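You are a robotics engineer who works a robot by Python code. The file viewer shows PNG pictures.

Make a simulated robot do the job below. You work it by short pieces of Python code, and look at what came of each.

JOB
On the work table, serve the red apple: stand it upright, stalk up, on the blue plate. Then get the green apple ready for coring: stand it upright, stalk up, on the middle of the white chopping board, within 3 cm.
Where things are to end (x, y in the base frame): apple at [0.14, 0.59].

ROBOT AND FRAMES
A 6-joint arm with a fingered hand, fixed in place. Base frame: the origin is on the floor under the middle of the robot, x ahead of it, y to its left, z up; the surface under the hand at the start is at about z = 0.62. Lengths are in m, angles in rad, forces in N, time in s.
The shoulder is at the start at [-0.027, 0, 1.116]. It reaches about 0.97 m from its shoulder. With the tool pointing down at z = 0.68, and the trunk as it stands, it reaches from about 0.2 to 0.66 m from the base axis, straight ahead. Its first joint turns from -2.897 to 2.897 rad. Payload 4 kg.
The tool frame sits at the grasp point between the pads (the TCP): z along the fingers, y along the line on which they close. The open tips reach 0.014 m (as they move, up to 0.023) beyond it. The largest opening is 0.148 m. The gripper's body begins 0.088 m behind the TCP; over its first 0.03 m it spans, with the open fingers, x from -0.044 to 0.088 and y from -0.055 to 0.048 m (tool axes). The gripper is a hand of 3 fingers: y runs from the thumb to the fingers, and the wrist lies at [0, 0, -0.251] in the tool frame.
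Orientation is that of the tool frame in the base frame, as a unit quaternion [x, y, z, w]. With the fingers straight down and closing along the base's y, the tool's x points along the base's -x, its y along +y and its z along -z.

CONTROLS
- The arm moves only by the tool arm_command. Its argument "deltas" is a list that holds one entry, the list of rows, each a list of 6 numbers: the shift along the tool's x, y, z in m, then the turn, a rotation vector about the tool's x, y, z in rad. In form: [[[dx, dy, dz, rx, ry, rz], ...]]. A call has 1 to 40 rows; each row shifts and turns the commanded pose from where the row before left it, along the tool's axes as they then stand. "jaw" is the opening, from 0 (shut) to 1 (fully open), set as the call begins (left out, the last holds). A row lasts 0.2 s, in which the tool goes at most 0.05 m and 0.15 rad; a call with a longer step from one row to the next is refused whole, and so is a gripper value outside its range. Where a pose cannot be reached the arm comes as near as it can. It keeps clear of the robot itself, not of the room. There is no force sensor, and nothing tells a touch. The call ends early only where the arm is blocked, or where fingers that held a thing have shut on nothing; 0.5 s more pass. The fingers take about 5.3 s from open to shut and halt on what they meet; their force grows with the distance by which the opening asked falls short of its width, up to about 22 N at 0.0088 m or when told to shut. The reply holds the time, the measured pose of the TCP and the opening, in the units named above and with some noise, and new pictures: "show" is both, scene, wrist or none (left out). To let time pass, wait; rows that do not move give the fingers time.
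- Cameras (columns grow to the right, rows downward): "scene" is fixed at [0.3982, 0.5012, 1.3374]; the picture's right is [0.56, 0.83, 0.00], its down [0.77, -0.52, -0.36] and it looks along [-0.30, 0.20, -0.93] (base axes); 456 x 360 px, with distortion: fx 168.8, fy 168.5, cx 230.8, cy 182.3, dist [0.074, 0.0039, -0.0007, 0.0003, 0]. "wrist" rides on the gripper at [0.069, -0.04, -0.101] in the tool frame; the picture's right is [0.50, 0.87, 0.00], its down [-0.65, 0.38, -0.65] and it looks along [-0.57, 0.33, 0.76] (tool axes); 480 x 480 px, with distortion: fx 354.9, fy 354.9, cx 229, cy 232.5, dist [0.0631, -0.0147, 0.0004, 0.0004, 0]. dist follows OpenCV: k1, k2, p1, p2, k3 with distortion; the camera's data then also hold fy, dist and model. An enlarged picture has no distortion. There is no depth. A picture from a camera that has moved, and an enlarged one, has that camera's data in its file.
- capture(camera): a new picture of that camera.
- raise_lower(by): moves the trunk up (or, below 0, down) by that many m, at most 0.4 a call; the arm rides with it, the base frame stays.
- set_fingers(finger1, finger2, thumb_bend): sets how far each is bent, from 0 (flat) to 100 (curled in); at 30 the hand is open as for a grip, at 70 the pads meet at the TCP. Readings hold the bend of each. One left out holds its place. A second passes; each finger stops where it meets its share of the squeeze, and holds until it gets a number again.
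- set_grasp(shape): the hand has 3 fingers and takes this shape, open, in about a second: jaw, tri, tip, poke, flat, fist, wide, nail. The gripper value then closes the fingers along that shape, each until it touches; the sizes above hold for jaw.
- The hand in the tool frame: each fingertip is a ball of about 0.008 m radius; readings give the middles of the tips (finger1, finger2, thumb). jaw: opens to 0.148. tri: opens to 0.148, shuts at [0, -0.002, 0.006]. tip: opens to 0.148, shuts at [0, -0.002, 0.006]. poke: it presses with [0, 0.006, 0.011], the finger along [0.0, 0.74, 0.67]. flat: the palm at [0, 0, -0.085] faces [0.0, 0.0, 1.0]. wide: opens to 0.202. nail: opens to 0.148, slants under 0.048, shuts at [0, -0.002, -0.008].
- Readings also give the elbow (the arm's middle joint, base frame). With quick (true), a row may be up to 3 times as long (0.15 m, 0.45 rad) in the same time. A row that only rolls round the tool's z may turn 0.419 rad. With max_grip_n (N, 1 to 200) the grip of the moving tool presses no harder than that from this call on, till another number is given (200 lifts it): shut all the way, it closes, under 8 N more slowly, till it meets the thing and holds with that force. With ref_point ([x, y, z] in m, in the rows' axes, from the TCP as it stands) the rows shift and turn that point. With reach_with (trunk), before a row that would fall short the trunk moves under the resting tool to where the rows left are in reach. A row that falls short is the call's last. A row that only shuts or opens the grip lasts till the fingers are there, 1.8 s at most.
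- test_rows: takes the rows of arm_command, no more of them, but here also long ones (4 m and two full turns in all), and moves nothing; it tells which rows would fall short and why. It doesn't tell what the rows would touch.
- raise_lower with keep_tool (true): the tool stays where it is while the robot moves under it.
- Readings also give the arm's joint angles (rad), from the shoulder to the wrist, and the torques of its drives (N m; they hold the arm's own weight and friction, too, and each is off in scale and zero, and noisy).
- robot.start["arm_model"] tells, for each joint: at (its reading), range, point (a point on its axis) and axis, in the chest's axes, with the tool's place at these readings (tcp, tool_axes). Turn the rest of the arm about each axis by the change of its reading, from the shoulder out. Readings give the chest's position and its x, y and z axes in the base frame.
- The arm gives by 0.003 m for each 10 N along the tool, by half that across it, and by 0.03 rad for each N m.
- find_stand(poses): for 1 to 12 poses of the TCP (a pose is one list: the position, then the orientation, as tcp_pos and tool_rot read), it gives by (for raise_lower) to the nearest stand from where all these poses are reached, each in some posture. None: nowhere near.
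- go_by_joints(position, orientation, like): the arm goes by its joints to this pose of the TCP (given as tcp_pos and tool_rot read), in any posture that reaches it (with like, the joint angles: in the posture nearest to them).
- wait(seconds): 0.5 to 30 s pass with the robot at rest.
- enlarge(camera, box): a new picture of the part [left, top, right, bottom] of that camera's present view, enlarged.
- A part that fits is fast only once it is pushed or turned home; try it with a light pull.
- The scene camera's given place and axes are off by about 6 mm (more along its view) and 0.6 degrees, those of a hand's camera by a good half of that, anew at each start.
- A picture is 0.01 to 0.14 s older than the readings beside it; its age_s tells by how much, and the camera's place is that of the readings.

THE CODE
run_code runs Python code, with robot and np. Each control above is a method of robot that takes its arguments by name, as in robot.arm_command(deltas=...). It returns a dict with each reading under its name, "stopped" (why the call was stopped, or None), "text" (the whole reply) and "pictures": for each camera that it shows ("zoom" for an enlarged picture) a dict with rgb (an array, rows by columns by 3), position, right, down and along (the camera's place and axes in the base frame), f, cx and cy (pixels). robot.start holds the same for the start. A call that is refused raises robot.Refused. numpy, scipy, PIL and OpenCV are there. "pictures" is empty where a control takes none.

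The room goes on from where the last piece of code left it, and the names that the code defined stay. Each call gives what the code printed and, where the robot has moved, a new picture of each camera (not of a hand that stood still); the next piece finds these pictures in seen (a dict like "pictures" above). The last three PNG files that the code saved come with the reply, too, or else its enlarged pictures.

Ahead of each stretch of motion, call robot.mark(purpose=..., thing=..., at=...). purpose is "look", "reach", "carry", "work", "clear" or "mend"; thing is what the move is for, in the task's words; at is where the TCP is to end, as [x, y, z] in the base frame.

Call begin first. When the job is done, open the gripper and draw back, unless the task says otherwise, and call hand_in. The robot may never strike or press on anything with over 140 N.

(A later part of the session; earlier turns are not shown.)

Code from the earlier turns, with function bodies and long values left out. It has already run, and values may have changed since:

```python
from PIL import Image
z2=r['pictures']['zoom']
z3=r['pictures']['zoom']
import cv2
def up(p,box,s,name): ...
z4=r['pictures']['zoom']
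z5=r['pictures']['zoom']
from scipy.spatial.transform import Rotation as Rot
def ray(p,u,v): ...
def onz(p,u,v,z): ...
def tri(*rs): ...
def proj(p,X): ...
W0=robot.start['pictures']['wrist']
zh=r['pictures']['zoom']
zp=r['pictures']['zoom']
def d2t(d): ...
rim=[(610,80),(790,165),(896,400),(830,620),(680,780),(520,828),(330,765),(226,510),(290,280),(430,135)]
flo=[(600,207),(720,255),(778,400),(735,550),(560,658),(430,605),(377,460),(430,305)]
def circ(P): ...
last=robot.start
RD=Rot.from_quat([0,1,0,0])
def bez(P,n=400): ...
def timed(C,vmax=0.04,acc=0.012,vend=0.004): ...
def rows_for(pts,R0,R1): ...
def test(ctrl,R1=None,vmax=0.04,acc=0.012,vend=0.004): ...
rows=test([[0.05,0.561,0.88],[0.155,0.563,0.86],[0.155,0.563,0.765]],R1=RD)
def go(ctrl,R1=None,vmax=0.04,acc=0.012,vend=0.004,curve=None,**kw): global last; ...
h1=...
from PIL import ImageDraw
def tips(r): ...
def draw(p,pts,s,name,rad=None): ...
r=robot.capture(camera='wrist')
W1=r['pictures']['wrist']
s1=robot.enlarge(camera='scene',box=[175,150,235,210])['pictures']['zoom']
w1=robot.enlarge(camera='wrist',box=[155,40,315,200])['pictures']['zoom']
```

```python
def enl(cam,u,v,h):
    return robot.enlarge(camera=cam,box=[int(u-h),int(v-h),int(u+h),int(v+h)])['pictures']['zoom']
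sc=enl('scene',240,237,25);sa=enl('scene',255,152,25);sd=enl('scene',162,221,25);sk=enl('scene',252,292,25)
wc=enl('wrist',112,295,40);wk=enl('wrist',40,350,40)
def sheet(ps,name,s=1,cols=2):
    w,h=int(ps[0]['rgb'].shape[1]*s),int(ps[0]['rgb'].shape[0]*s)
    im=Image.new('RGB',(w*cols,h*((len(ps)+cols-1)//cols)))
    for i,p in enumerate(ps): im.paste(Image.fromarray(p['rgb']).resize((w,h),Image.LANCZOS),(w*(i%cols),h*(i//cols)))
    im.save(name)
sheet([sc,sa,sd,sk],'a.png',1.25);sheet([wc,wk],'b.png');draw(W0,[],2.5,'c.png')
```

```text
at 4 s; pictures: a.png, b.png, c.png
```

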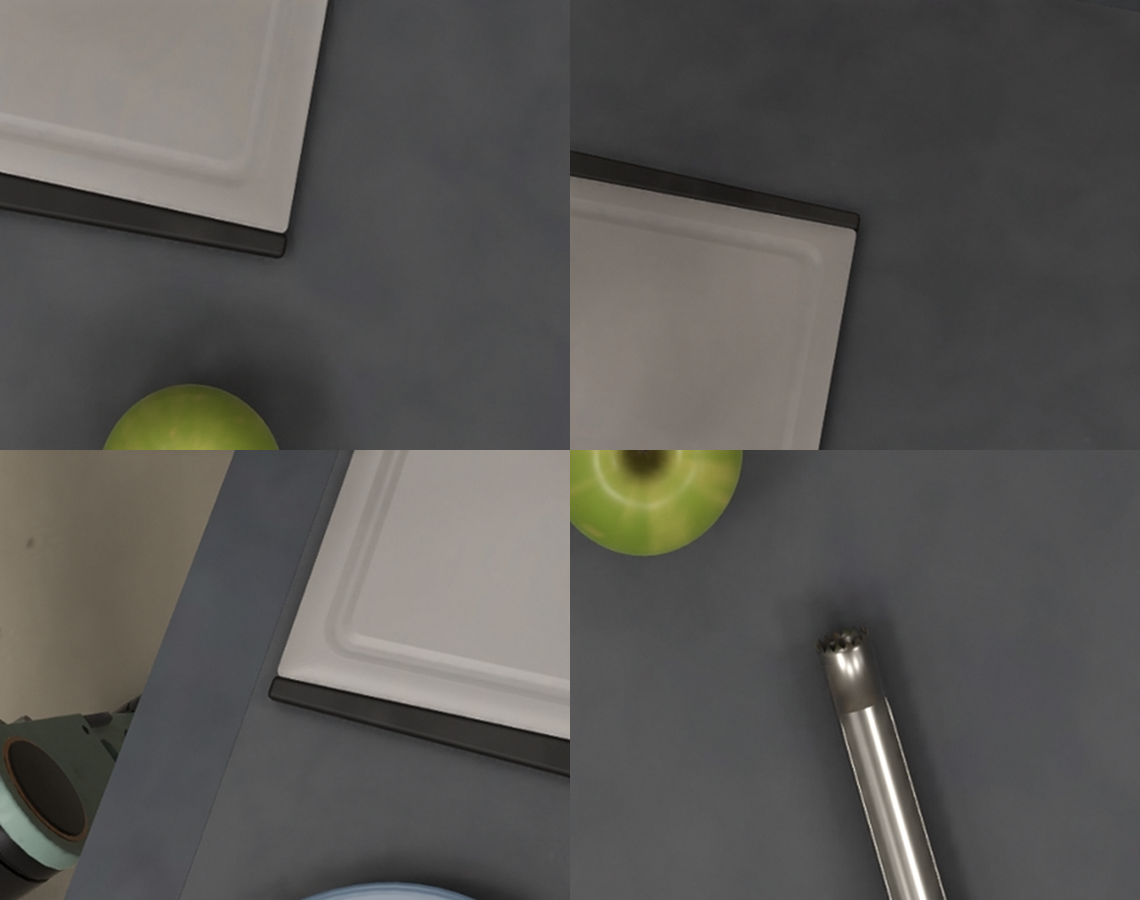

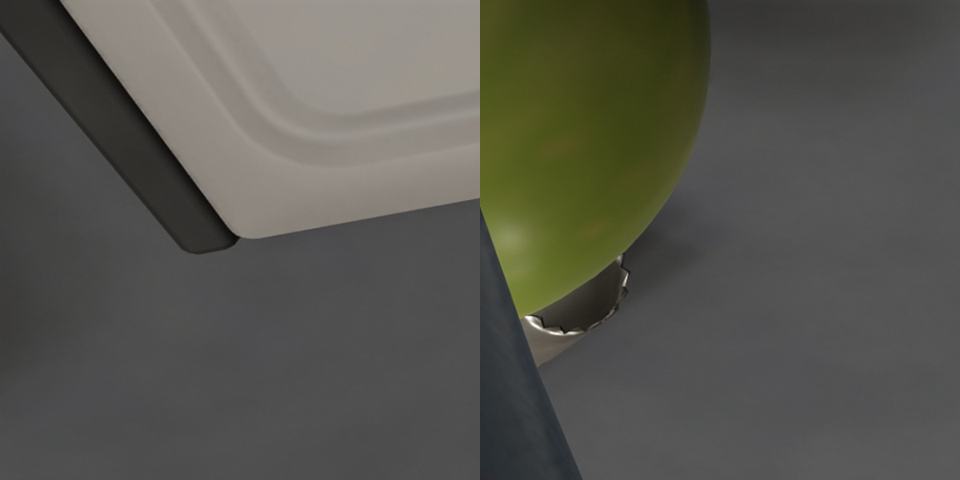

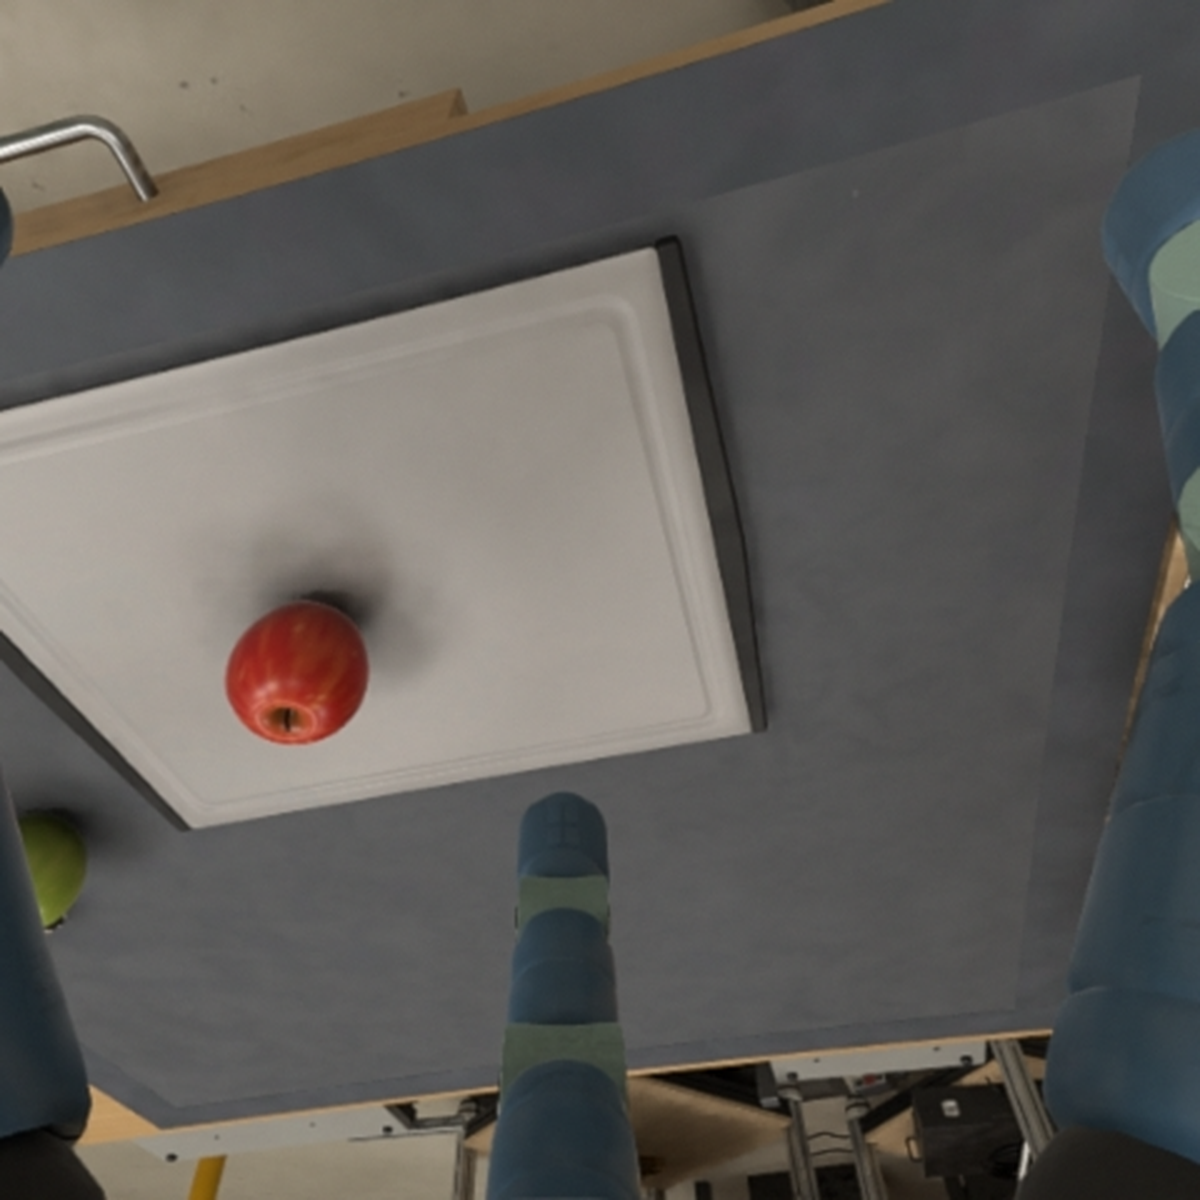

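```python
from scipy.optimize import least_squares
def corr(p,e):
    M=np.stack([p['right'],p['down'],p['along']],1);q=dict(p)
    q['position']=p['position']+M@e[:3];M2=M@Rot.from_rotvec(e[3:]).as_matrix()
    q['right'],q['down'],q['along']=M2.T;return q
def px(u,v,s): return (u/s-0.5,v/s-0.5)
# (cam, picture, pixel, point name or xyz, sigma m)
T0=tips(robot.start);T1=tips(h1)
obs=[('s',s1,px(316,567,2.5),T1[2],.002),('s',s1,px(797,544,2.5),T1[1],.002),
('s',zh,px(364,763,2.5),T0[2],.002),('s',zh,px(851,750,2.5),T0[1],.002),
('w',W1,px(68,222,2),T1[2],.002),('w',W1,px(832,228,2),T1[0],.002),('w',W1,px(451,632,2),T1[1],.002),
('s',z5,px(461,86,2.5),'a',.002),('w',W0,px(656,246,2.5),'a',.001),
('s',sa,px(857-570,231,1.25),'b',.001),('w',W0,px(752,733,2.5),'b',.0015),
('s',sc,px(287,233,1.25),'c',.001),('w',z4,px(454,163,1),'c',.0015),('w',wc,px(243,240,1),'c',.001),
('s',sd,px(277,676-450,1.25),'d',.001),
('s',s1,px(623,483,2.5),'st',.001),('w',z3,px(217,345,1),'st',.001),('w',w1,px(546,687,2),'st',.001),
('s',s1,px(641,553,2.5),'rc',.0015),('w',z3,px(233,235,1),'rc',.002),('w',w1,px(482,490,2),'rc',.0015)]
init={'a':[-.118,.611,.635],'b':[.113,.833,.635],'c':[.388,.552,.635],'d':[.158,.326,.635],'st':[.15,.566,.715],'rc':[.155,.563,.675]}
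planes=[['a','b','c','d']]
def ba():
    global ES,EW,PT
    names=list(init)
    def f(x):
        P={n:x[12+3*i:15+3*i] for i,n in enumerate(names)}
        res=[x[:3]/[.006,.006,.01],x[3:6]/.0105,x[6:9]/.0035,x[9:12]/.006]
        for c,p,uv,X,sg in obs:
            o,d=ray(corr(p,x[:6] if c=='s' else x[6:12]),*uv)
            X=P[X] if isinstance(X,str) else X
            res.append(np.cross(X-o,d)/sg)
        for pl in planes:
            z=np.array([P[k][2] for k in pl]);res.append((z-z.mean())/.0003)
        return np.concatenate(res)
    s=least_squares(f,np.r_[np.zeros(12),np.ravel([init[n] for n in names])],x_scale=.01,diff_step=None)
    sd_=np.sqrt(np.diag(np.linalg.inv(s.jac.T@s.jac)))
    ES,EW=s.x[:6],s.x[6:12];PT={n:s.x[12+3*i:15+3*i] for i,n in enumerate(names)}
    print('cost',s.cost,'ES',ES,'EW',EW)
    for i,n in enumerate(names): print(n,PT[n],sd_[12+3*i:15+3*i])
ba()
print('board mid',np.mean([PT[k] for k in 'abcd'],0))
print('green',onz(corr(z2,ES),226,184.5,0.66))
print(circ(np.array([onz(corr(zp,ES),*px(u,v,2.5),0.625) for u,v in flo])))
```

```text
cost 4.705584594390629 ES [ 0.0049  0.0013  0.003   0.0005  0.0109 -0.016 ] EW [ 0.0014 -0.0003  0.003  -0.0026  0.004   0.0004]
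a [-0.1127  0.6189  0.6285] [0.0017 0.0017 0.003 ]
b [0.1162 0.8455 0.6285] [0.0019 0.0027 0.003 ]
c [0.3963 0.5661 0.6286] [0.0025 0.0015 0.003 ]
d [0.1676 0.337  0.6285] [0.0018 0.0023 0.003 ]
st [0.157  0.5733 0.709 ] [0.0012 0.0012 0.0022]
rc [0.1613 0.5705 0.6676] [0.0015 0.0014 0.0031]
board mid [0.1418 0.5919 0.6285]
green [0.454  0.4784 0.66  ]
(array([0.3603, 0.2869]), np.float64(0.06248658123568989), array([ 0.0006,  0.0001, -0.0005, -0.0001,  0.0003,  0.0001, -0.0002,
       -0.0005]))
at 4 s; pictures: none, as the robot has not moved
```

```python
robot.mark(purpose='reach',thing='red apple',at=[0.161,0.570,0.671])
r=go([[0.161,0.570,0.735],[0.161,0.570,0.71],[0.161,0.570,0.671]],R1=RD,vmax=0.025,acc=0.008,show='both')
h2=r;W2=r['pictures']['wrist']
draw(corr(W2,EW),[PT['rc'],PT['st']]+list(tips(r)),2,'a.png')
```

```text
6 rows; stopped None
clock: 5.2
tcp_pos: [0.1601, 0.5693, 0.6716]
tool_rot: [-0.001, 1.0, -0.001, 0.001]
opening: 0.1138
shape: jaw
bend: [39.0, 39.0, 39.0]
fingertips: [[0.0569, 0.0344, 0.0069], [-0.0575, 0.0328, 0.0062], [0.0, -0.0648, 0.0062]]
joint angles: [-1.213, 1.241, 0.0, 1.241, -0.229, 0.621, -0.175]
joint torques: [-3.11, -25.95, -0.2, -5.95, -0.17, -0.19, -0.14]
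elbow: [0.1138, 0.3392, 1.1825]
joints allow a turn about the tool's z of: [3.142, -2.793]
trunk travel left (down, up): [-0.266, 0.051]
chest position: [-0.0575, 0.0, 1.1194]
chest axes: [[0.99, 0.0, -0.1411], [0.0, 1.0, 0.0], [0.1411, 0.0, 0.99]]
at 5 s; pictures: scene, wrist, a.png
```

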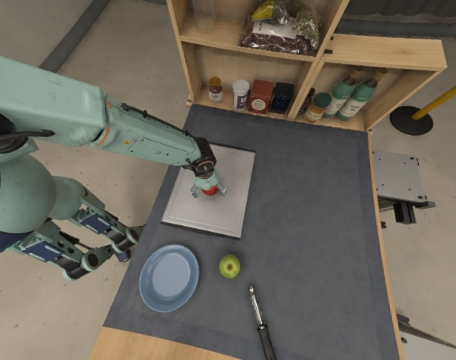

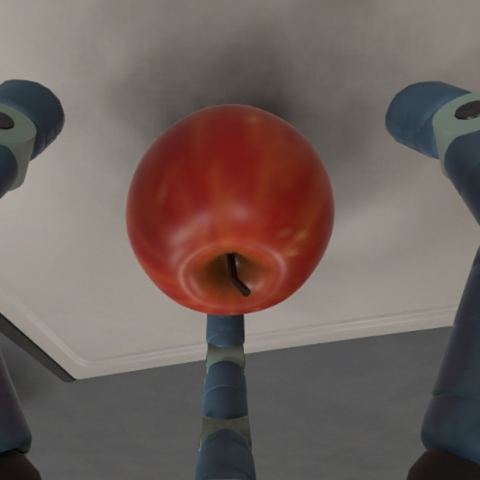

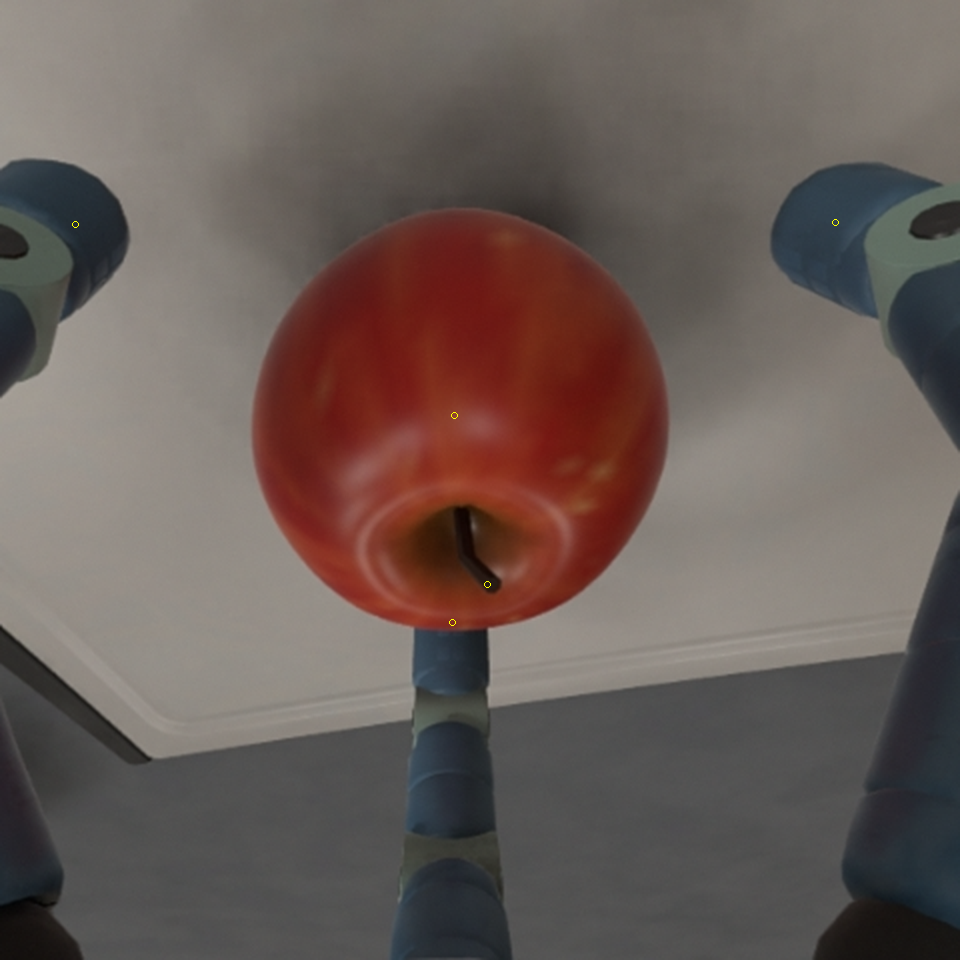

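```python
wc2=enl('wrist',76,379,40)
last=robot.arm_command(deltas=[[[0,0,0,0,0,0]]],jaw=0,max_grip_n=10,show='both');print(last['text']);h3=last;W3=last['pictures']['wrist']
sheet([wc2],'a.png',1,1)
```

```text
clock: 8.0
tcp_pos: [0.1601, 0.5693, 0.6715]
tool_rot: [-0.001, 1.0, -0.001, 0.001]
opening: 0.0665
shape: jaw
bend: [52.0, 51.0, 53.0]
fingertips: [[0.036, 0.0209, 0.0057], [-0.0377, 0.0211, 0.0065], [0.0003, -0.0393, 0.0046]]
joint angles: [-1.213, 1.241, 0.0, 1.243, -0.23, 0.62, -0.175]
joint torques: [-4.04, -25.89, -0.49, -6.79, -0.11, 0.02, -0.18]
elbow: [0.1138, 0.3392, 1.1825]
joints allow a turn about the tool's z of: [3.142, -2.793]
trunk travel left (down, up): [-0.266, 0.051]
chest position: [-0.0575, 0.0, 1.1194]
chest axes: [[0.99, 0.0, -0.1412], [0.0, 1.0, 0.0], [0.1412, 0.0, 0.99]]
at 8 s; pictures: scene, wrist, a.png
```

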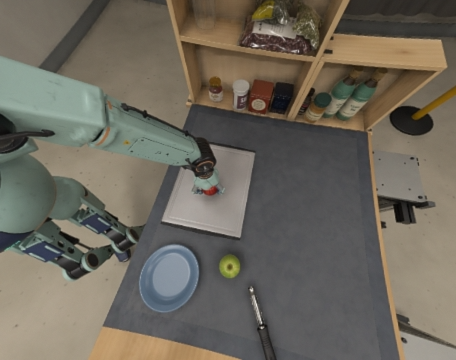

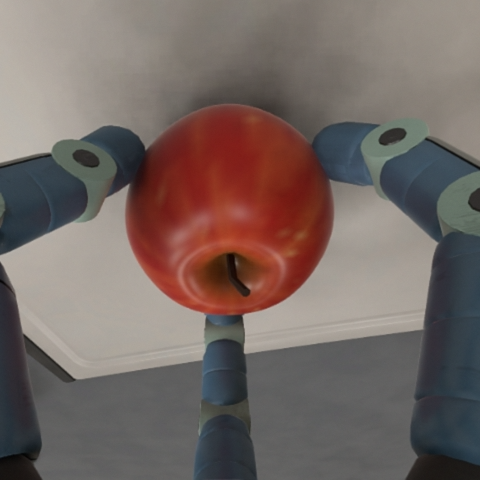

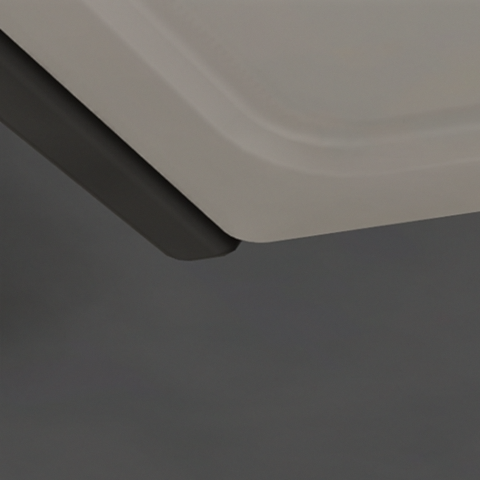

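```python
obs+=[('w',wc2,px(245,244,1),'c',.001),('w',W2,px(494,585,2),'st',.001),('w',W2,px(460,419,2),'rc',.0015)]
ba()
print(circ(np.array([onz(corr(zp,ES),*px(u,v,2.5),0.625) for u,v in flo])))
robot.mark(purpose='carry',thing='red apple',at=[0.360,0.287,0.667])
r=go([[0.160,0.569,0.79],[0.36,0.287,0.79],[0.36,0.287,0.71]],R1=RD,vmax=0.04,acc=0.008,show='both')
if r: h4=r;W4=r['pictures']['wrist']
```

```text
cost 5.238599473038538 ES [ 0.0047  0.0017  0.0035  0.0016  0.0112 -0.0163] EW [ 0.001  -0.0005  0.0031 -0.0037  0.0052  0.0013]
a [-0.1127  0.6191  0.6292] [0.0015 0.0016 0.0022]
b [0.116  0.8456 0.6292] [0.0018 0.0024 0.0022]
c [0.3958 0.5664 0.6292] [0.0023 0.0013 0.0022]
d [0.1676 0.3377 0.6292] [0.0018 0.0021 0.0022]
st [0.1568 0.5735 0.7092] [0.0012 0.0011 0.0018]
rc [0.1612 0.5708 0.6681] [0.0015 0.0013 0.0025]
(array([0.36  , 0.2875]), np.float64(0.062411051052188256), array([ 0.0006,  0.0001, -0.0005, -0.0001,  0.0003,  0.0001, -0.0002,
       -0.0005]))
15 rows; stopped None
clock: 11.4
tcp_pos: [0.36, 0.2885, 0.7066]
tool_rot: [0.002, 1.0, 0.001, -0.004]
opening: 0.0664
shape: jaw
bend: [52.0, 51.0, 53.0]
fingertips: [[0.036, 0.0209, 0.0057], [-0.0377, 0.0211, 0.0065], [0.0003, -0.0393, 0.0046]]
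joint angles: [-0.616, 0.918, 0.0, 1.798, -0.244, 0.323, -0.724]
joint torques: [-2.28, -23.41, -0.38, -4.8, -0.13, -0.15, -0.1]
elbow: [0.2621, 0.1828, 1.2752]
joints allow a turn about the tool's z of: [3.665, -2.269]
trunk travel left (down, up): [-0.266, 0.051]
chest position: [-0.0574, 0.0002, 1.1194]
chest axes: [[0.99, -0.0001, -0.1413], [0.0, 1.0, -0.0002], [0.1413, 0.0002, 0.99]]
at 11 s; pictures: scene, wrist
```

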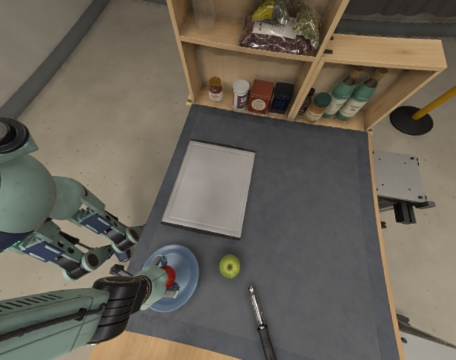

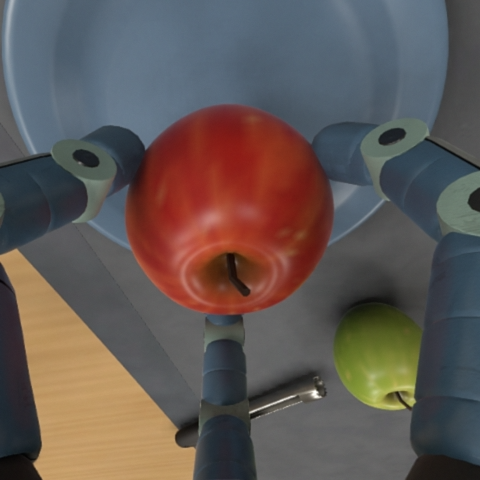

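```python
r=robot.capture(camera='wrist');W4=r['pictures']['wrist'];print({k:v for k,v in r.items() if k!='pictures'});print(W4['position'],h4['pictures']['wrist']['position'],W4['along'],h4['pictures']['wrist']['along'])
wg=enl('wrist',380,355,70)
s4=enl('scene',168,278,40)
th=np.linspace(0,2*np.pi,60)
def ring(pix,z):
    c,r_,_=circ(np.array([onz(corr(zp,ES),*px(u,v,2.5),z) for u,v in pix]));return np.c_[c[0]+r_*np.cos(th),c[1]+r_*np.sin(th),np.full(60,z)]
Wc=corr(W4,EW)
g=W4['rgb'].astype(float);g=np.clip((g-50)*2.2,0,255).astype(np.uint8)
im=Image.fromarray(g).resize((1200,1200),Image.LANCZOS);d=ImageDraw.Draw(im)
for pix,zs in ((rim,(0.635,0.645,0.655)),(flo,(0.615,0.625,0.635))):
    for z,col in zip(zs,('red','yellow','lime')):
        for u,v in (proj(Wc,ring(pix,z))+.5)*2.5: d.ellipse([u-1.5,v-1.5,u+1.5,v+1.5],fill=col)
im.save('a.png');draw(wg,[],2,'b.png');draw(corr(s4,ES),tips(h4),2.5,'c.png',0.008)
```

```text
{'stopped': None, 'text': 'taken', 'taken': ''}
[0.2919 0.2466 0.8077] [0.2919 0.2466 0.8077] [ 0.563   0.326  -0.7595] [ 0.563   0.326  -0.7595]
at 11 s; pictures: a.png, b.png, c.png
```

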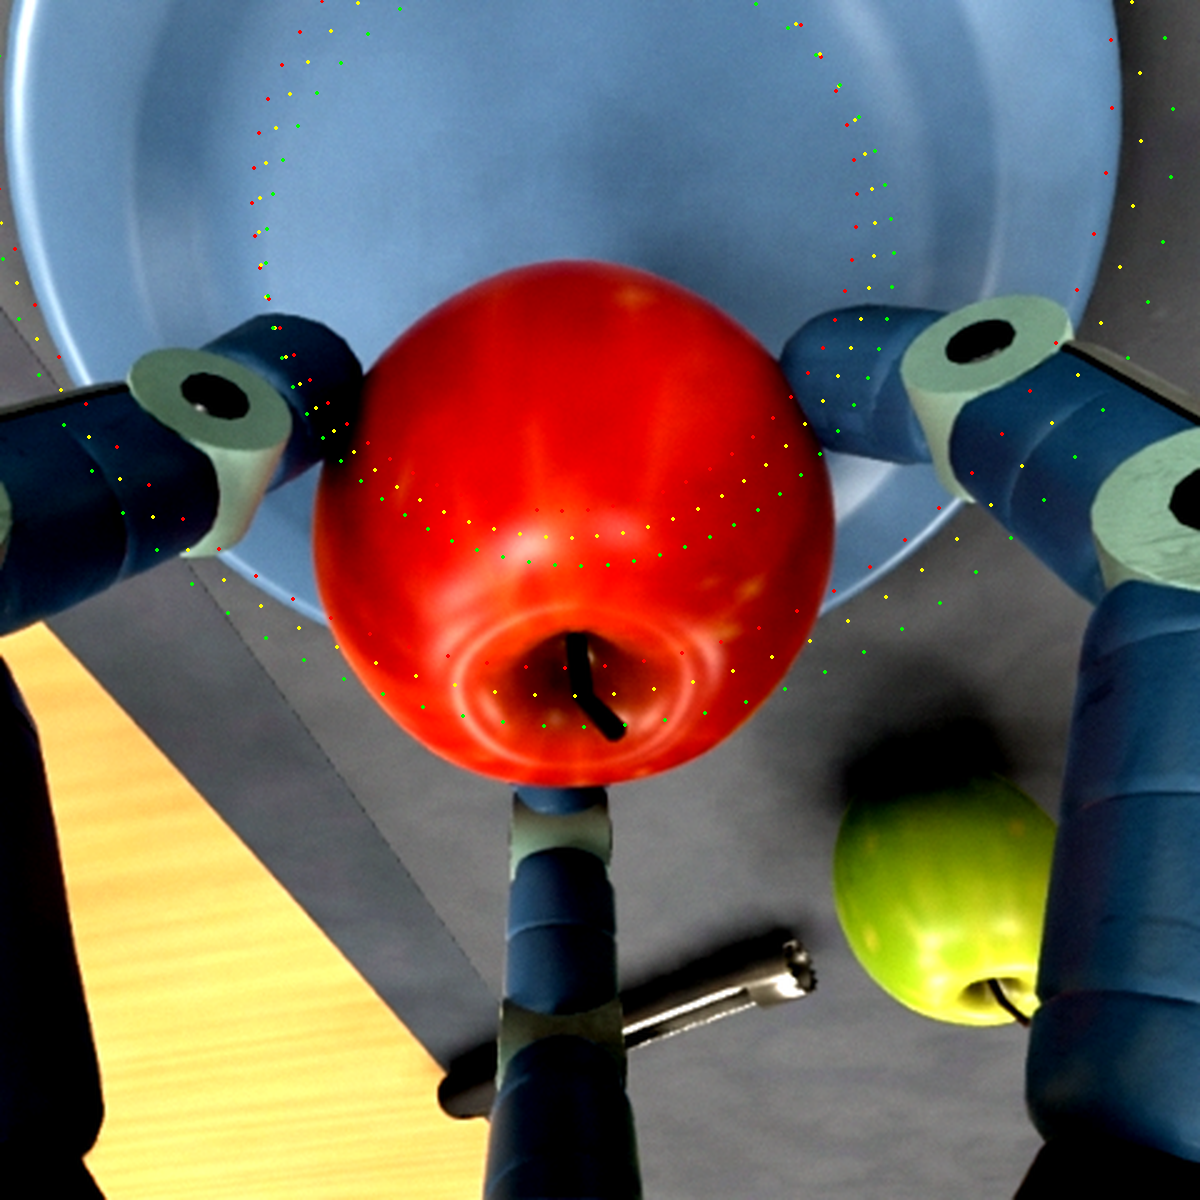

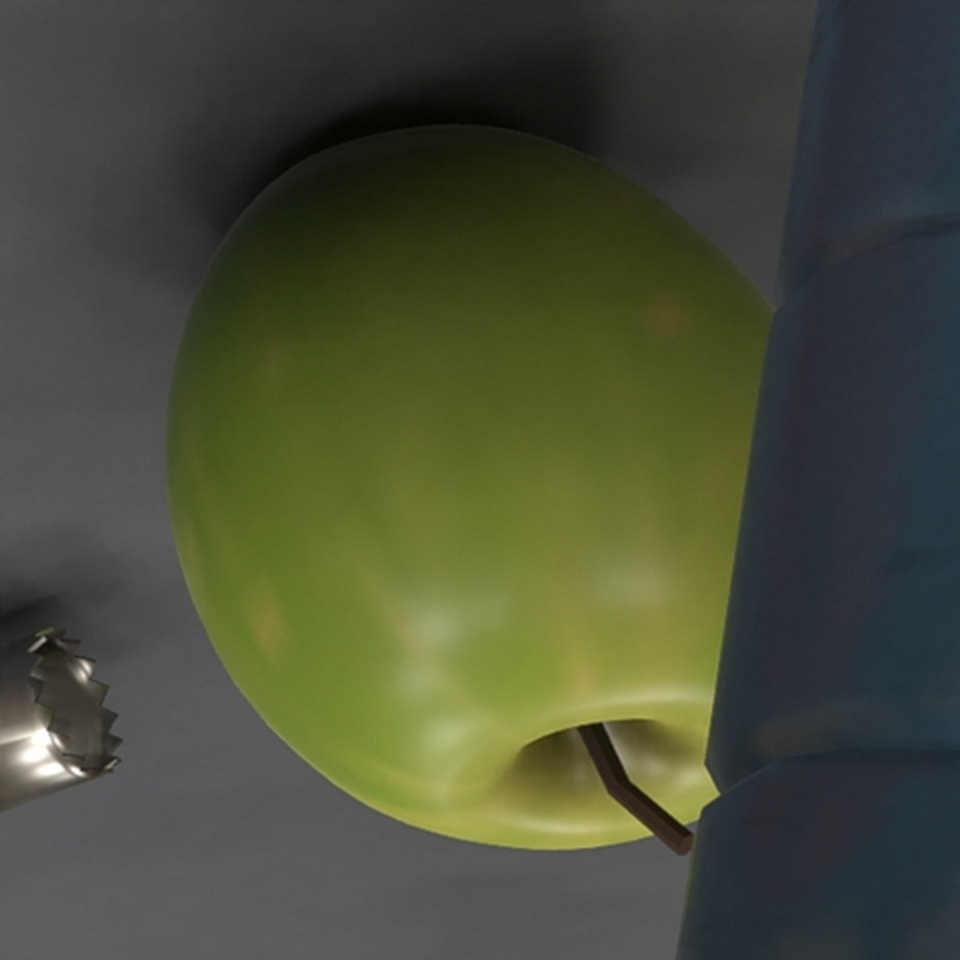

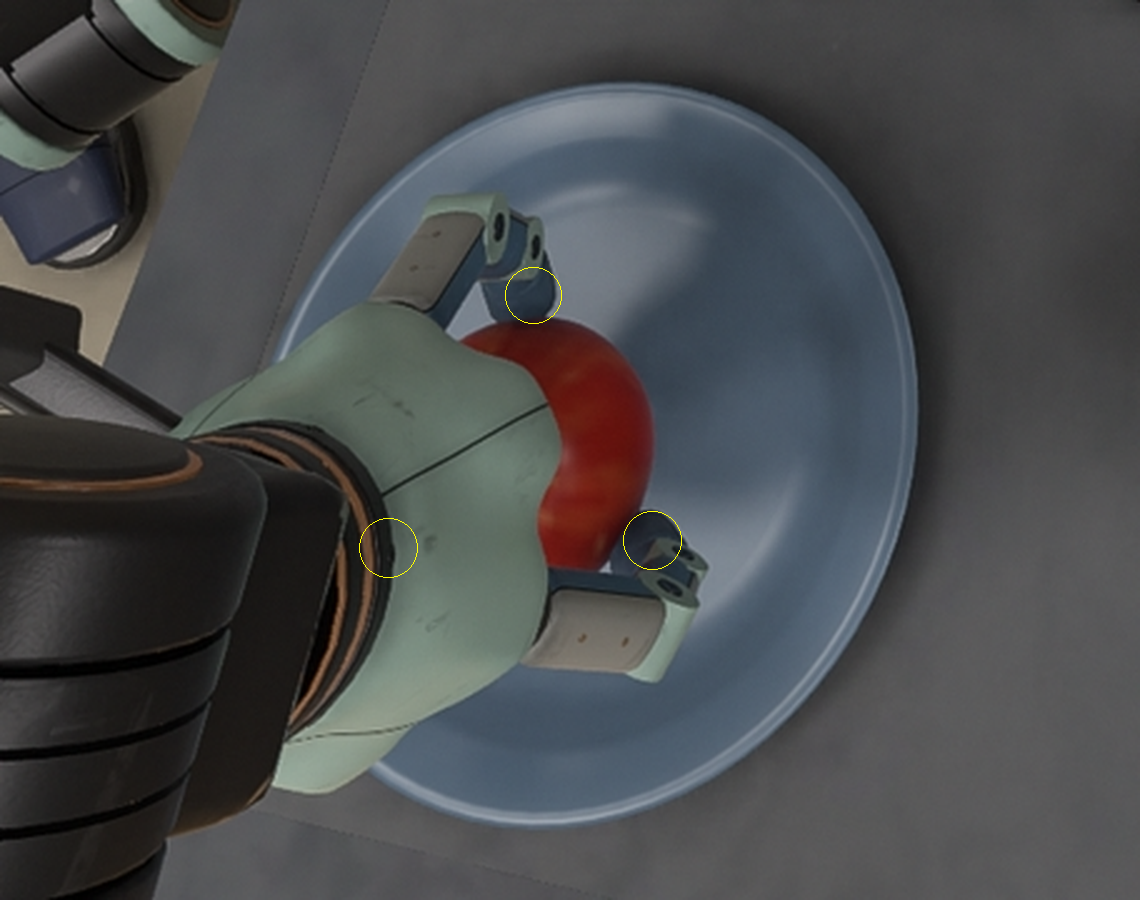

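```python
T4=tips(h4)
obs+=[('s',s4,px(524,294,2.5),T4[0],.002),('s',s4,px(647,542,2.5),T4[1],.002),
('s',sk,px(842-570,638-450,1.25),'k',.0015),('w',wg,px(77,703,2),'k',.0015),
('s',z2,(150+377/5-.5,105+365/5-.5),'gs',.001),('w',wg,px(685,845,2),'gs',.001)]
init['k']=[.56,.5,.63];init['gs']=[.45,.48,.71]
ba()
Wc=corr(W4,EW);Zp=corr(zp,ES)
rimw=[(12,10),(6,100),(16,220),(45,330),(72,385),(240,568),(315,622),(830,604),(890,560),(945,510),(1085,315),(1110,230),(1122,120),(1115,10)]
midw=[(165,10),(140,100),(131,180),(137,270),(155,340),(950,10),(985,90),(1000,170),(997,260)]
mids=[(610,136),(480,172),(350,295),(294,480),(330,630),(430,725),(540,751),(670,715)]
flow=[(305,20),(255,130),(243,220),(250,300),(830,40),(872,130),(885,220),(875,290)]
def f(x):
    res=[]
    for (ps,pw),(rr,z) in zip(((rim,rimw),(mids,midw),(flo,[])),x[2:].reshape(3,2)):
        for p,pp in ((Zp,ps),(Wc,pw)):
            for u,v in pp: res.append(np.linalg.norm(onz(p,*px(u,v,2.5),z)[:2]-x[:2])-rr)
    return np.array(res)*1000
s=least_squares(f,[.36,.287,.1,.635,.08,.63,.06,.62],x_scale=.01);print(s.x,s.fun.std())
for z in (.612,.617,.622,.627): print(z,circ(np.array([onz(Wc,*px(u,v,2.5),z) for u,v in flow]))[:2],circ(np.array([onz(Zp,*px(u,v,2.5),z) for u,v in flo]))[:2])
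# table: edge of the mat
Z5=corr(z5,ES)
for z in (.61,.615,.62,.625):
    A=onz(Z5,*px(129,831,2.5),z);B=onz(Z5,*px(392,899,2.5),z);n=np.cross(B-A,[0,0,1]);n/=np.linalg.norm(n)
    print(z,[(onz(Wc,*px(u,v,2.5),z)-A)@n for u,v in ((46,624),(445,1068))])
print('green',tri(ray(corr(z2,ES),226,184.5),ray(corr(wg,EW),*px(510,487,2))))
```

```text
cost 6.214708217343936 ES [ 0.0048  0.002   0.0027  0.0021  0.0122 -0.018 ] EW [ 0.0014 -0.0005  0.0032 -0.0032  0.006   0.    ]
a [-0.113   0.6196  0.6284] [0.0015 0.0015 0.0018]
b [0.1157 0.8469 0.6283] [0.0016 0.0019 0.0018]
c [0.3966 0.5674 0.6284] [0.0014 0.0011 0.0018]
d [0.1683 0.338  0.6284] [0.0015 0.0016 0.0018]
st [0.1569 0.5742 0.7085] [0.0011 0.001  0.0016]
rc [0.1614 0.5715 0.6672] [0.0013 0.0012 0.0023]
k [0.551  0.5052 0.6335] [0.002  0.0019 0.0027]
gs [0.4487 0.4823 0.6972] [0.0012 0.0014 0.002 ]
[0.3609 0.2873 0.101  0.6369 0.0837 0.6312 0.0627 0.6219] 1.0394069043398464
0.612 (array([0.364 , 0.2894]), np.float64(0.06932671232173505)) (array([0.3604, 0.2843]), np.float64(0.06356146998066736))
0.617 (array([0.3621, 0.2884]), np.float64(0.0675302469032514)) (array([0.3606, 0.2858]), np.float64(0.06312138104560616))
0.622 (array([0.3603, 0.2873]), np.float64(0.06573378148476361)) (array([0.3609, 0.2873]), np.float64(0.06268129211054636))
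0.627 (array([0.3584, 0.2863]), np.float64(0.06393731606627957)) (array([0.3612, 0.2889]), np.float64(0.06224120317548288))
0.61 [np.float64(0.00273901051428962), np.float64(0.0019616860759622354)]
0.615 [np.float64(-0.0002208541723862244), np.float64(-0.0009782424193841917)]
0.62 [np.float64(-0.0031807188590621104), np.float64(-0.003918170914730752)]
0.625 [np.float64(-0.006140583545737971), np.float64(-0.006858099410077251)]
green (array([0.4538, 0.4802, 0.6565]), [np.float64(0.001150556987432508), np.float64(0.0011505569874326873)])
at 11 s; pictures: none, as the robot has not moved
```

```python
t=robot.test_rows(deltas=[[[0,0,0,0,0,0]]]);print({k:v for k,v in t.items() if k!='pictures'});print(tips(last))
for c,p in t['pictures'].items(): print(c,p['position'])
print(seen['wrist']['position'])
```

```text
{'stopped': None, 'text': 'every row is in reach\nfingertips at the last pose, as now bent (base frame): [[0.323, 0.309, 0.701], [0.397, 0.309, 0.7], [0.358, 0.249, 0.701]]', 'every row is in reach': '', 'fingertips at the last pose, as now bent (base frame)': [[0.323, 0.309, 0.701], [0.397, 0.309, 0.7], [0.358, 0.249, 0.701]]}
[[0.324  0.3096 0.7012]
 [0.3977 0.3095 0.6998]
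 [0.3595 0.2492 0.7019]]
[0.2919 0.2466 0.8077]
at 11 s; pictures: scene, wrist
```

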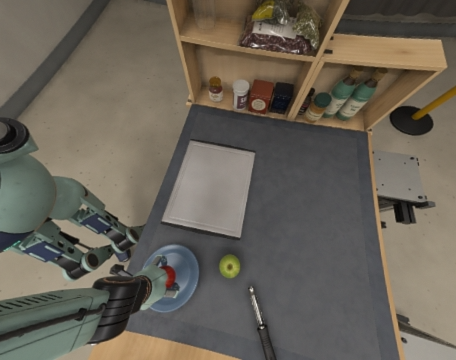

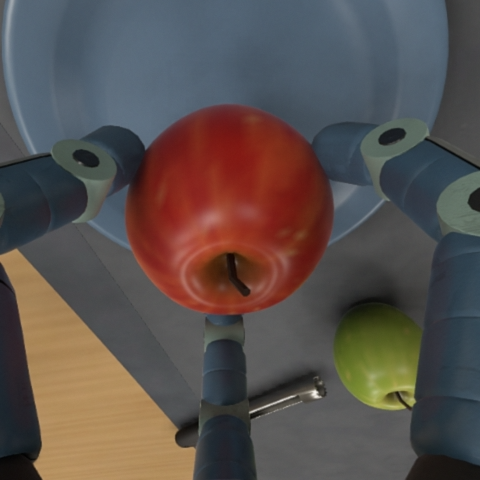

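```python
robot.mark(purpose='carry',thing='red apple',at=[0.360,0.288,0.664])
r=go([[0.360,0.288,0.664]],R1=Rot.from_quat(h3['tool_rot']),vmax=0.012,acc=0.003,vend=0.001,show='both')
h5=r;W5=r['pictures']['wrist']
def shift(A,B,box=(195,240,275,305)):
    a=cv2.cvtColor(A['rgb'],cv2.COLOR_RGB2GRAY)[box[1]:box[3],box[0]:box[2]].astype(np.float32);b=cv2.cvtColor(B['rgb'],cv2.COLOR_RGB2GRAY)[box[1]:box[3],box[0]:box[2]].astype(np.float32)
    return cv2.findTransformECC(a,b,np.eye(2,3,dtype=np.float32),cv2.MOTION_TRANSLATION)[1][:,2]
print(shift(W3,W4),shift(W3,W5))
```

```text
7 rows; stopped None
clock: 12.9
tcp_pos: [0.3579, 0.2861, 0.6659]
tool_rot: [0.002, 1.0, 0.002, 0.003]
opening: 0.0665
shape: jaw
bend: [52.0, 51.0, 53.0]
fingertips: [[0.036, 0.0209, 0.0057], [-0.0381, 0.0211, 0.0052], [0.0003, -0.0393, 0.0046]]
joint angles: [-0.611, 1.014, 0.0, 1.754, -0.318, 0.262, -0.654]
joint torques: [-2.35, -20.08, -0.32, -3.75, -0.08, -0.18, -0.1]
elbow: [0.2709, 0.1926, 1.2389]
joints allow a turn about the tool's z of: [3.665, -2.269]
trunk travel left (down, up): [-0.266, 0.051]
chest position: [-0.0577, -0.0002, 1.1195]
chest axes: [[0.99, 0.0, -0.1408], [0.0, 1.0, 0.0002], [0.1408, -0.0002, 0.99]]
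[0.7324 0.0959] [0.671  2.1596]
at 13 s; pictures: scene, wrist
```

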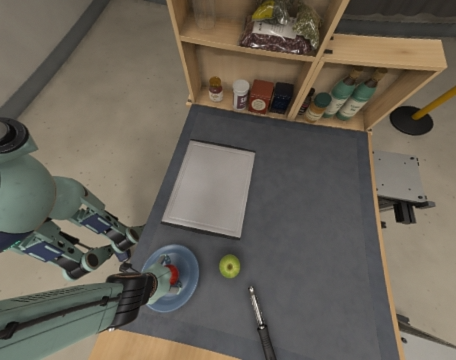

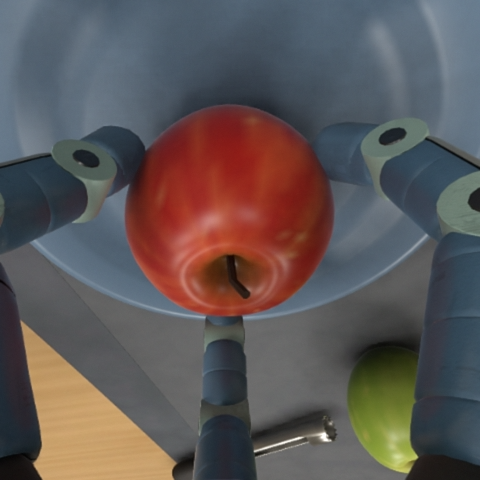

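```python
robot.mark(purpose='clear',thing='red apple',at=[0.358,0.286,0.666])
last=robot.arm_command(deltas=[[[0,0,0,0,0,0]]],jaw=0.66,show='both');print(last['text']);h6=last;W6=last['pictures']['wrist']
print(shift(W3,W6))
```

```text
clock: 14.1
tcp_pos: [0.3582, 0.2874, 0.6641]
tool_rot: [0.002, 1.0, 0.002, 0.003]
opening: 0.0969
shape: jaw
bend: [44.0, 44.0, 44.0]
fingertips: [[0.0493, 0.0277, 0.0065], [-0.0488, 0.0292, 0.0058], [0.0, -0.0567, 0.0057]]
joint angles: [-0.611, 1.019, 0.0, 1.752, -0.321, 0.26, -0.651]
joint torques: [-1.82, -23.11, -0.44, -4.3, -0.06, -0.16, -0.2]
elbow: [0.2718, 0.1939, 1.2377]
joints allow a turn about the tool's z of: [3.665, -2.269]
trunk travel left (down, up): [-0.266, 0.051]
chest position: [-0.0575, 0.0, 1.1194]
chest axes: [[0.99, 0.0, -0.1412], [0.0, 1.0, 0.0], [0.1412, 0.0, 0.99]]
[0.5567 8.6373]
at 14 s; pictures: scene, wrist
```

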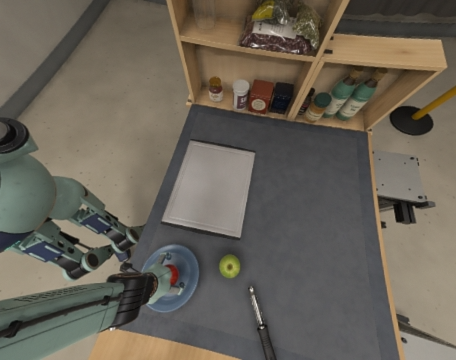

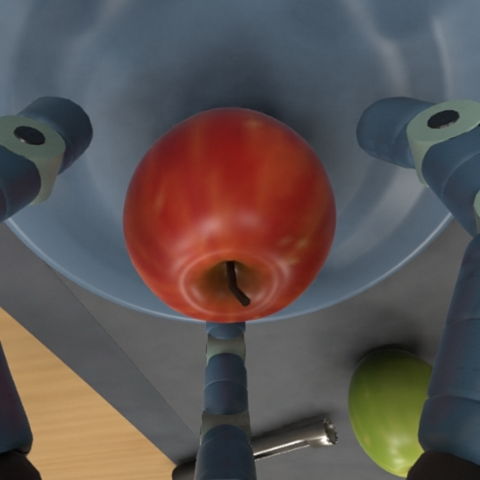

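```python
robot.mark(purpose='reach',thing='green apple',at=[0.454,0.480,0.658])
r=go([[0.358,0.287,0.75],[0.358,0.287,0.785],[0.454,0.480,0.79],[0.454,0.480,0.74]],R1=RD,vmax=0.04,acc=0.009,jaw=0.8,show='both')
if r:
    h7=r;W7=robot.capture(camera='wrist')['pictures']['wrist']
    draw(corr(W7,EW),[np.array([0.4538,0.4802,0.6565]),PT['gs']],2,'a.png')
    s7=enl('scene',168,278,40);draw(s7,[],2,'b.png')
```

```text
12 rows; stopped None
clock: 16.9
tcp_pos: [0.4542, 0.4809, 0.7399]
tool_rot: [-0.003, 1.0, -0.002, 0.001]
opening: 0.1157
shape: jaw
bend: [38.0, 38.0, 39.0]
fingertips: [[0.058, 0.0331, 0.0054], [-0.0575, 0.0343, 0.0061], [-0.0002, -0.0671, 0.0059]]
joint angles: [-0.773, 1.264, 0.0, 0.81, -0.126, 0.97, -0.737]
joint torques: [-3.33, -28.02, -0.08, -7.93, -0.24, -0.14, -0.13]
elbow: [0.2441, 0.2557, 1.1563]
joints allow a turn about the tool's z of: [3.665, -2.269]
trunk travel left (down, up): [-0.266, 0.051]
chest position: [-0.0575, 0.0001, 1.1194]
chest axes: [[0.99, 0.0, -0.1411], [0.0, 1.0, -0.0001], [0.1411, 0.0001, 0.99]]
at 17 s; pictures: scene, wrist, a.png, b.png
```

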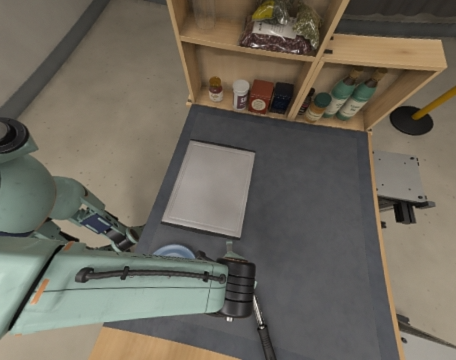

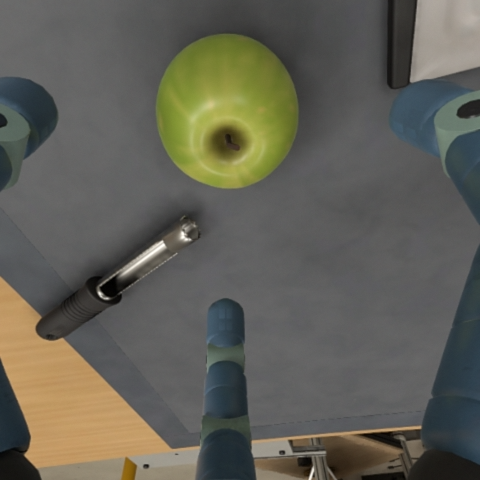

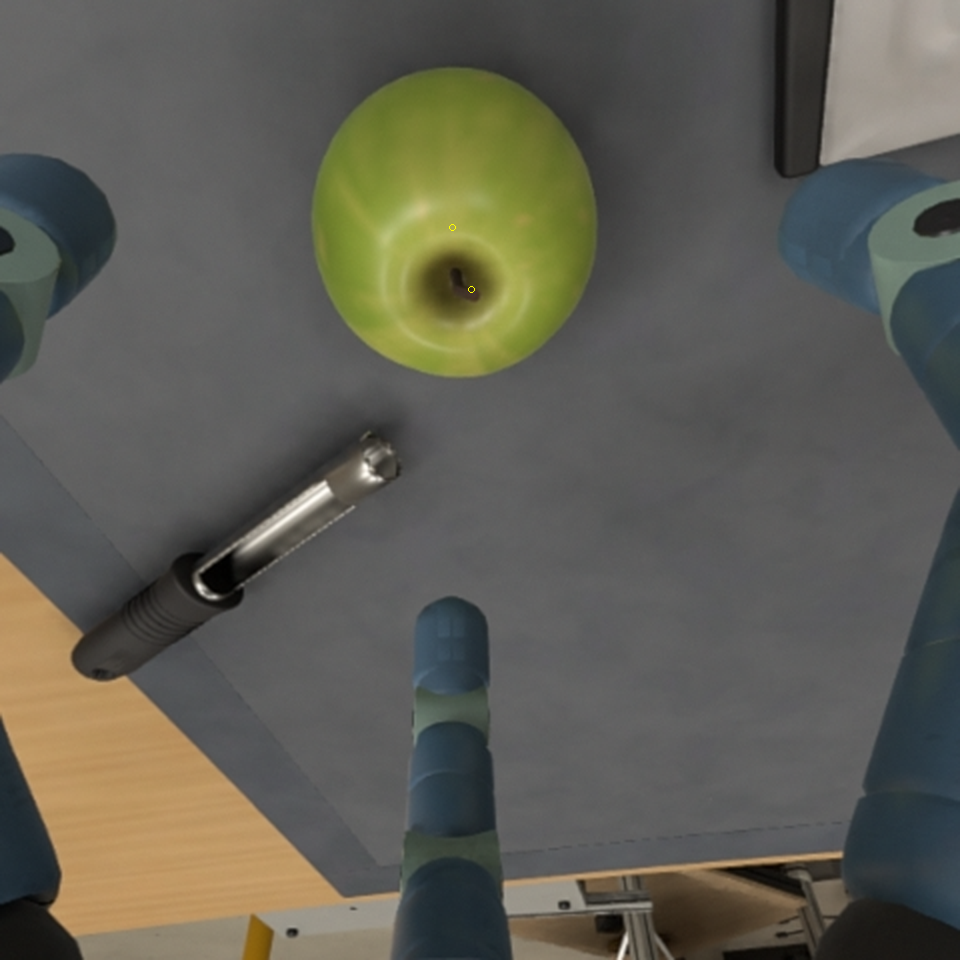

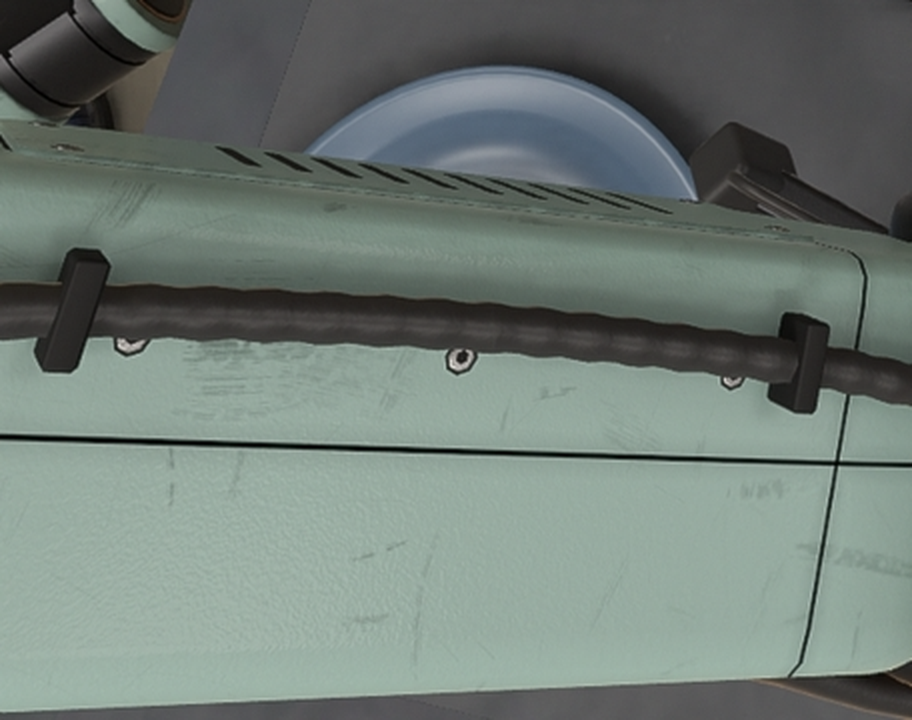

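```python
obs+=[('w',W7,px(476,296,2),'gs',.001),('w',W7,px(819,167,2),'c',.001),('w',W7,px(381,456,2),'k',.0015),
('w',W7,px(455,223,2),'gc',.0015),('s',z2,(226,184.5),'gc',.001),('w',wg,px(510,487,2),'gc',.003)]
init['gc']=[.454,.48,.656];ba()
g=PT['gc'];tg=[g[0],g[1],0.658]
robot.mark(purpose='reach',thing='green apple',at=tg)
r=go([[g[0],g[1],0.71],tg],R1=RD,vmax=0.025,acc=0.007,vend=0.002,show='both')
if r:
    h8=r;W8=r['pictures']['wrist']
    draw(corr(W8,EW),[PT['gc'],PT['gs']]+list(tips(r)),2,'a.png')
```

```text
cost 8.056926322037507 ES [ 0.0054  0.002   0.003   0.0022  0.0113 -0.0185] EW [ 0.0012 -0.0006  0.0026 -0.0031  0.0067  0.0003]
a [-0.1133  0.6196  0.6282] [0.0014 0.0014 0.0017]
b [0.1155 0.847  0.6282] [0.0015 0.0018 0.0017]
c [0.3968 0.5672 0.6282] [0.0011 0.001  0.0017]
d [0.1684 0.3381 0.6282] [0.0015 0.0016 0.0017]
st [0.1569 0.5741 0.7085] [0.0011 0.001  0.0016]
rc [0.1613 0.5714 0.6672] [0.0013 0.0012 0.0022]
k [0.551  0.5055 0.6337] [0.0018 0.0015 0.0025]
gs [0.4489 0.4831 0.6975] [0.0011 0.0011 0.0019]
gc [0.4541 0.4801 0.6553] [0.0014 0.0012 0.0034]
7 rows; stopped None
clock: 18.8
tcp_pos: [0.4538, 0.4799, 0.6579]
tool_rot: [0.002, 1.0, 0.0, -0.004]
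opening: 0.1157
shape: jaw
bend: [38.0, 38.0, 39.0]
fingertips: [[0.058, 0.0331, 0.0054], [-0.0575, 0.0343, 0.0061], [-0.0002, -0.0671, 0.0059]]
joint angles: [-0.759, 1.477, 0.0, 0.6, -0.112, 0.97, -0.749]
joint torques: [-2.96, -28.31, -0.2, -8.04, -0.2, -0.16, -0.04]
elbow: [0.2444, 0.2619, 1.0747]
joints allow a turn about the tool's z of: [3.665, -2.269]
trunk travel left (down, up): [-0.266, 0.051]
chest position: [-0.0575, 0.0, 1.1194]
chest axes: [[0.99, 0.0, -0.1412], [0.0, 1.0, 0.0], [0.1412, 0.0, 0.99]]
at 19 s; pictures: scene, wrist, a.png
```

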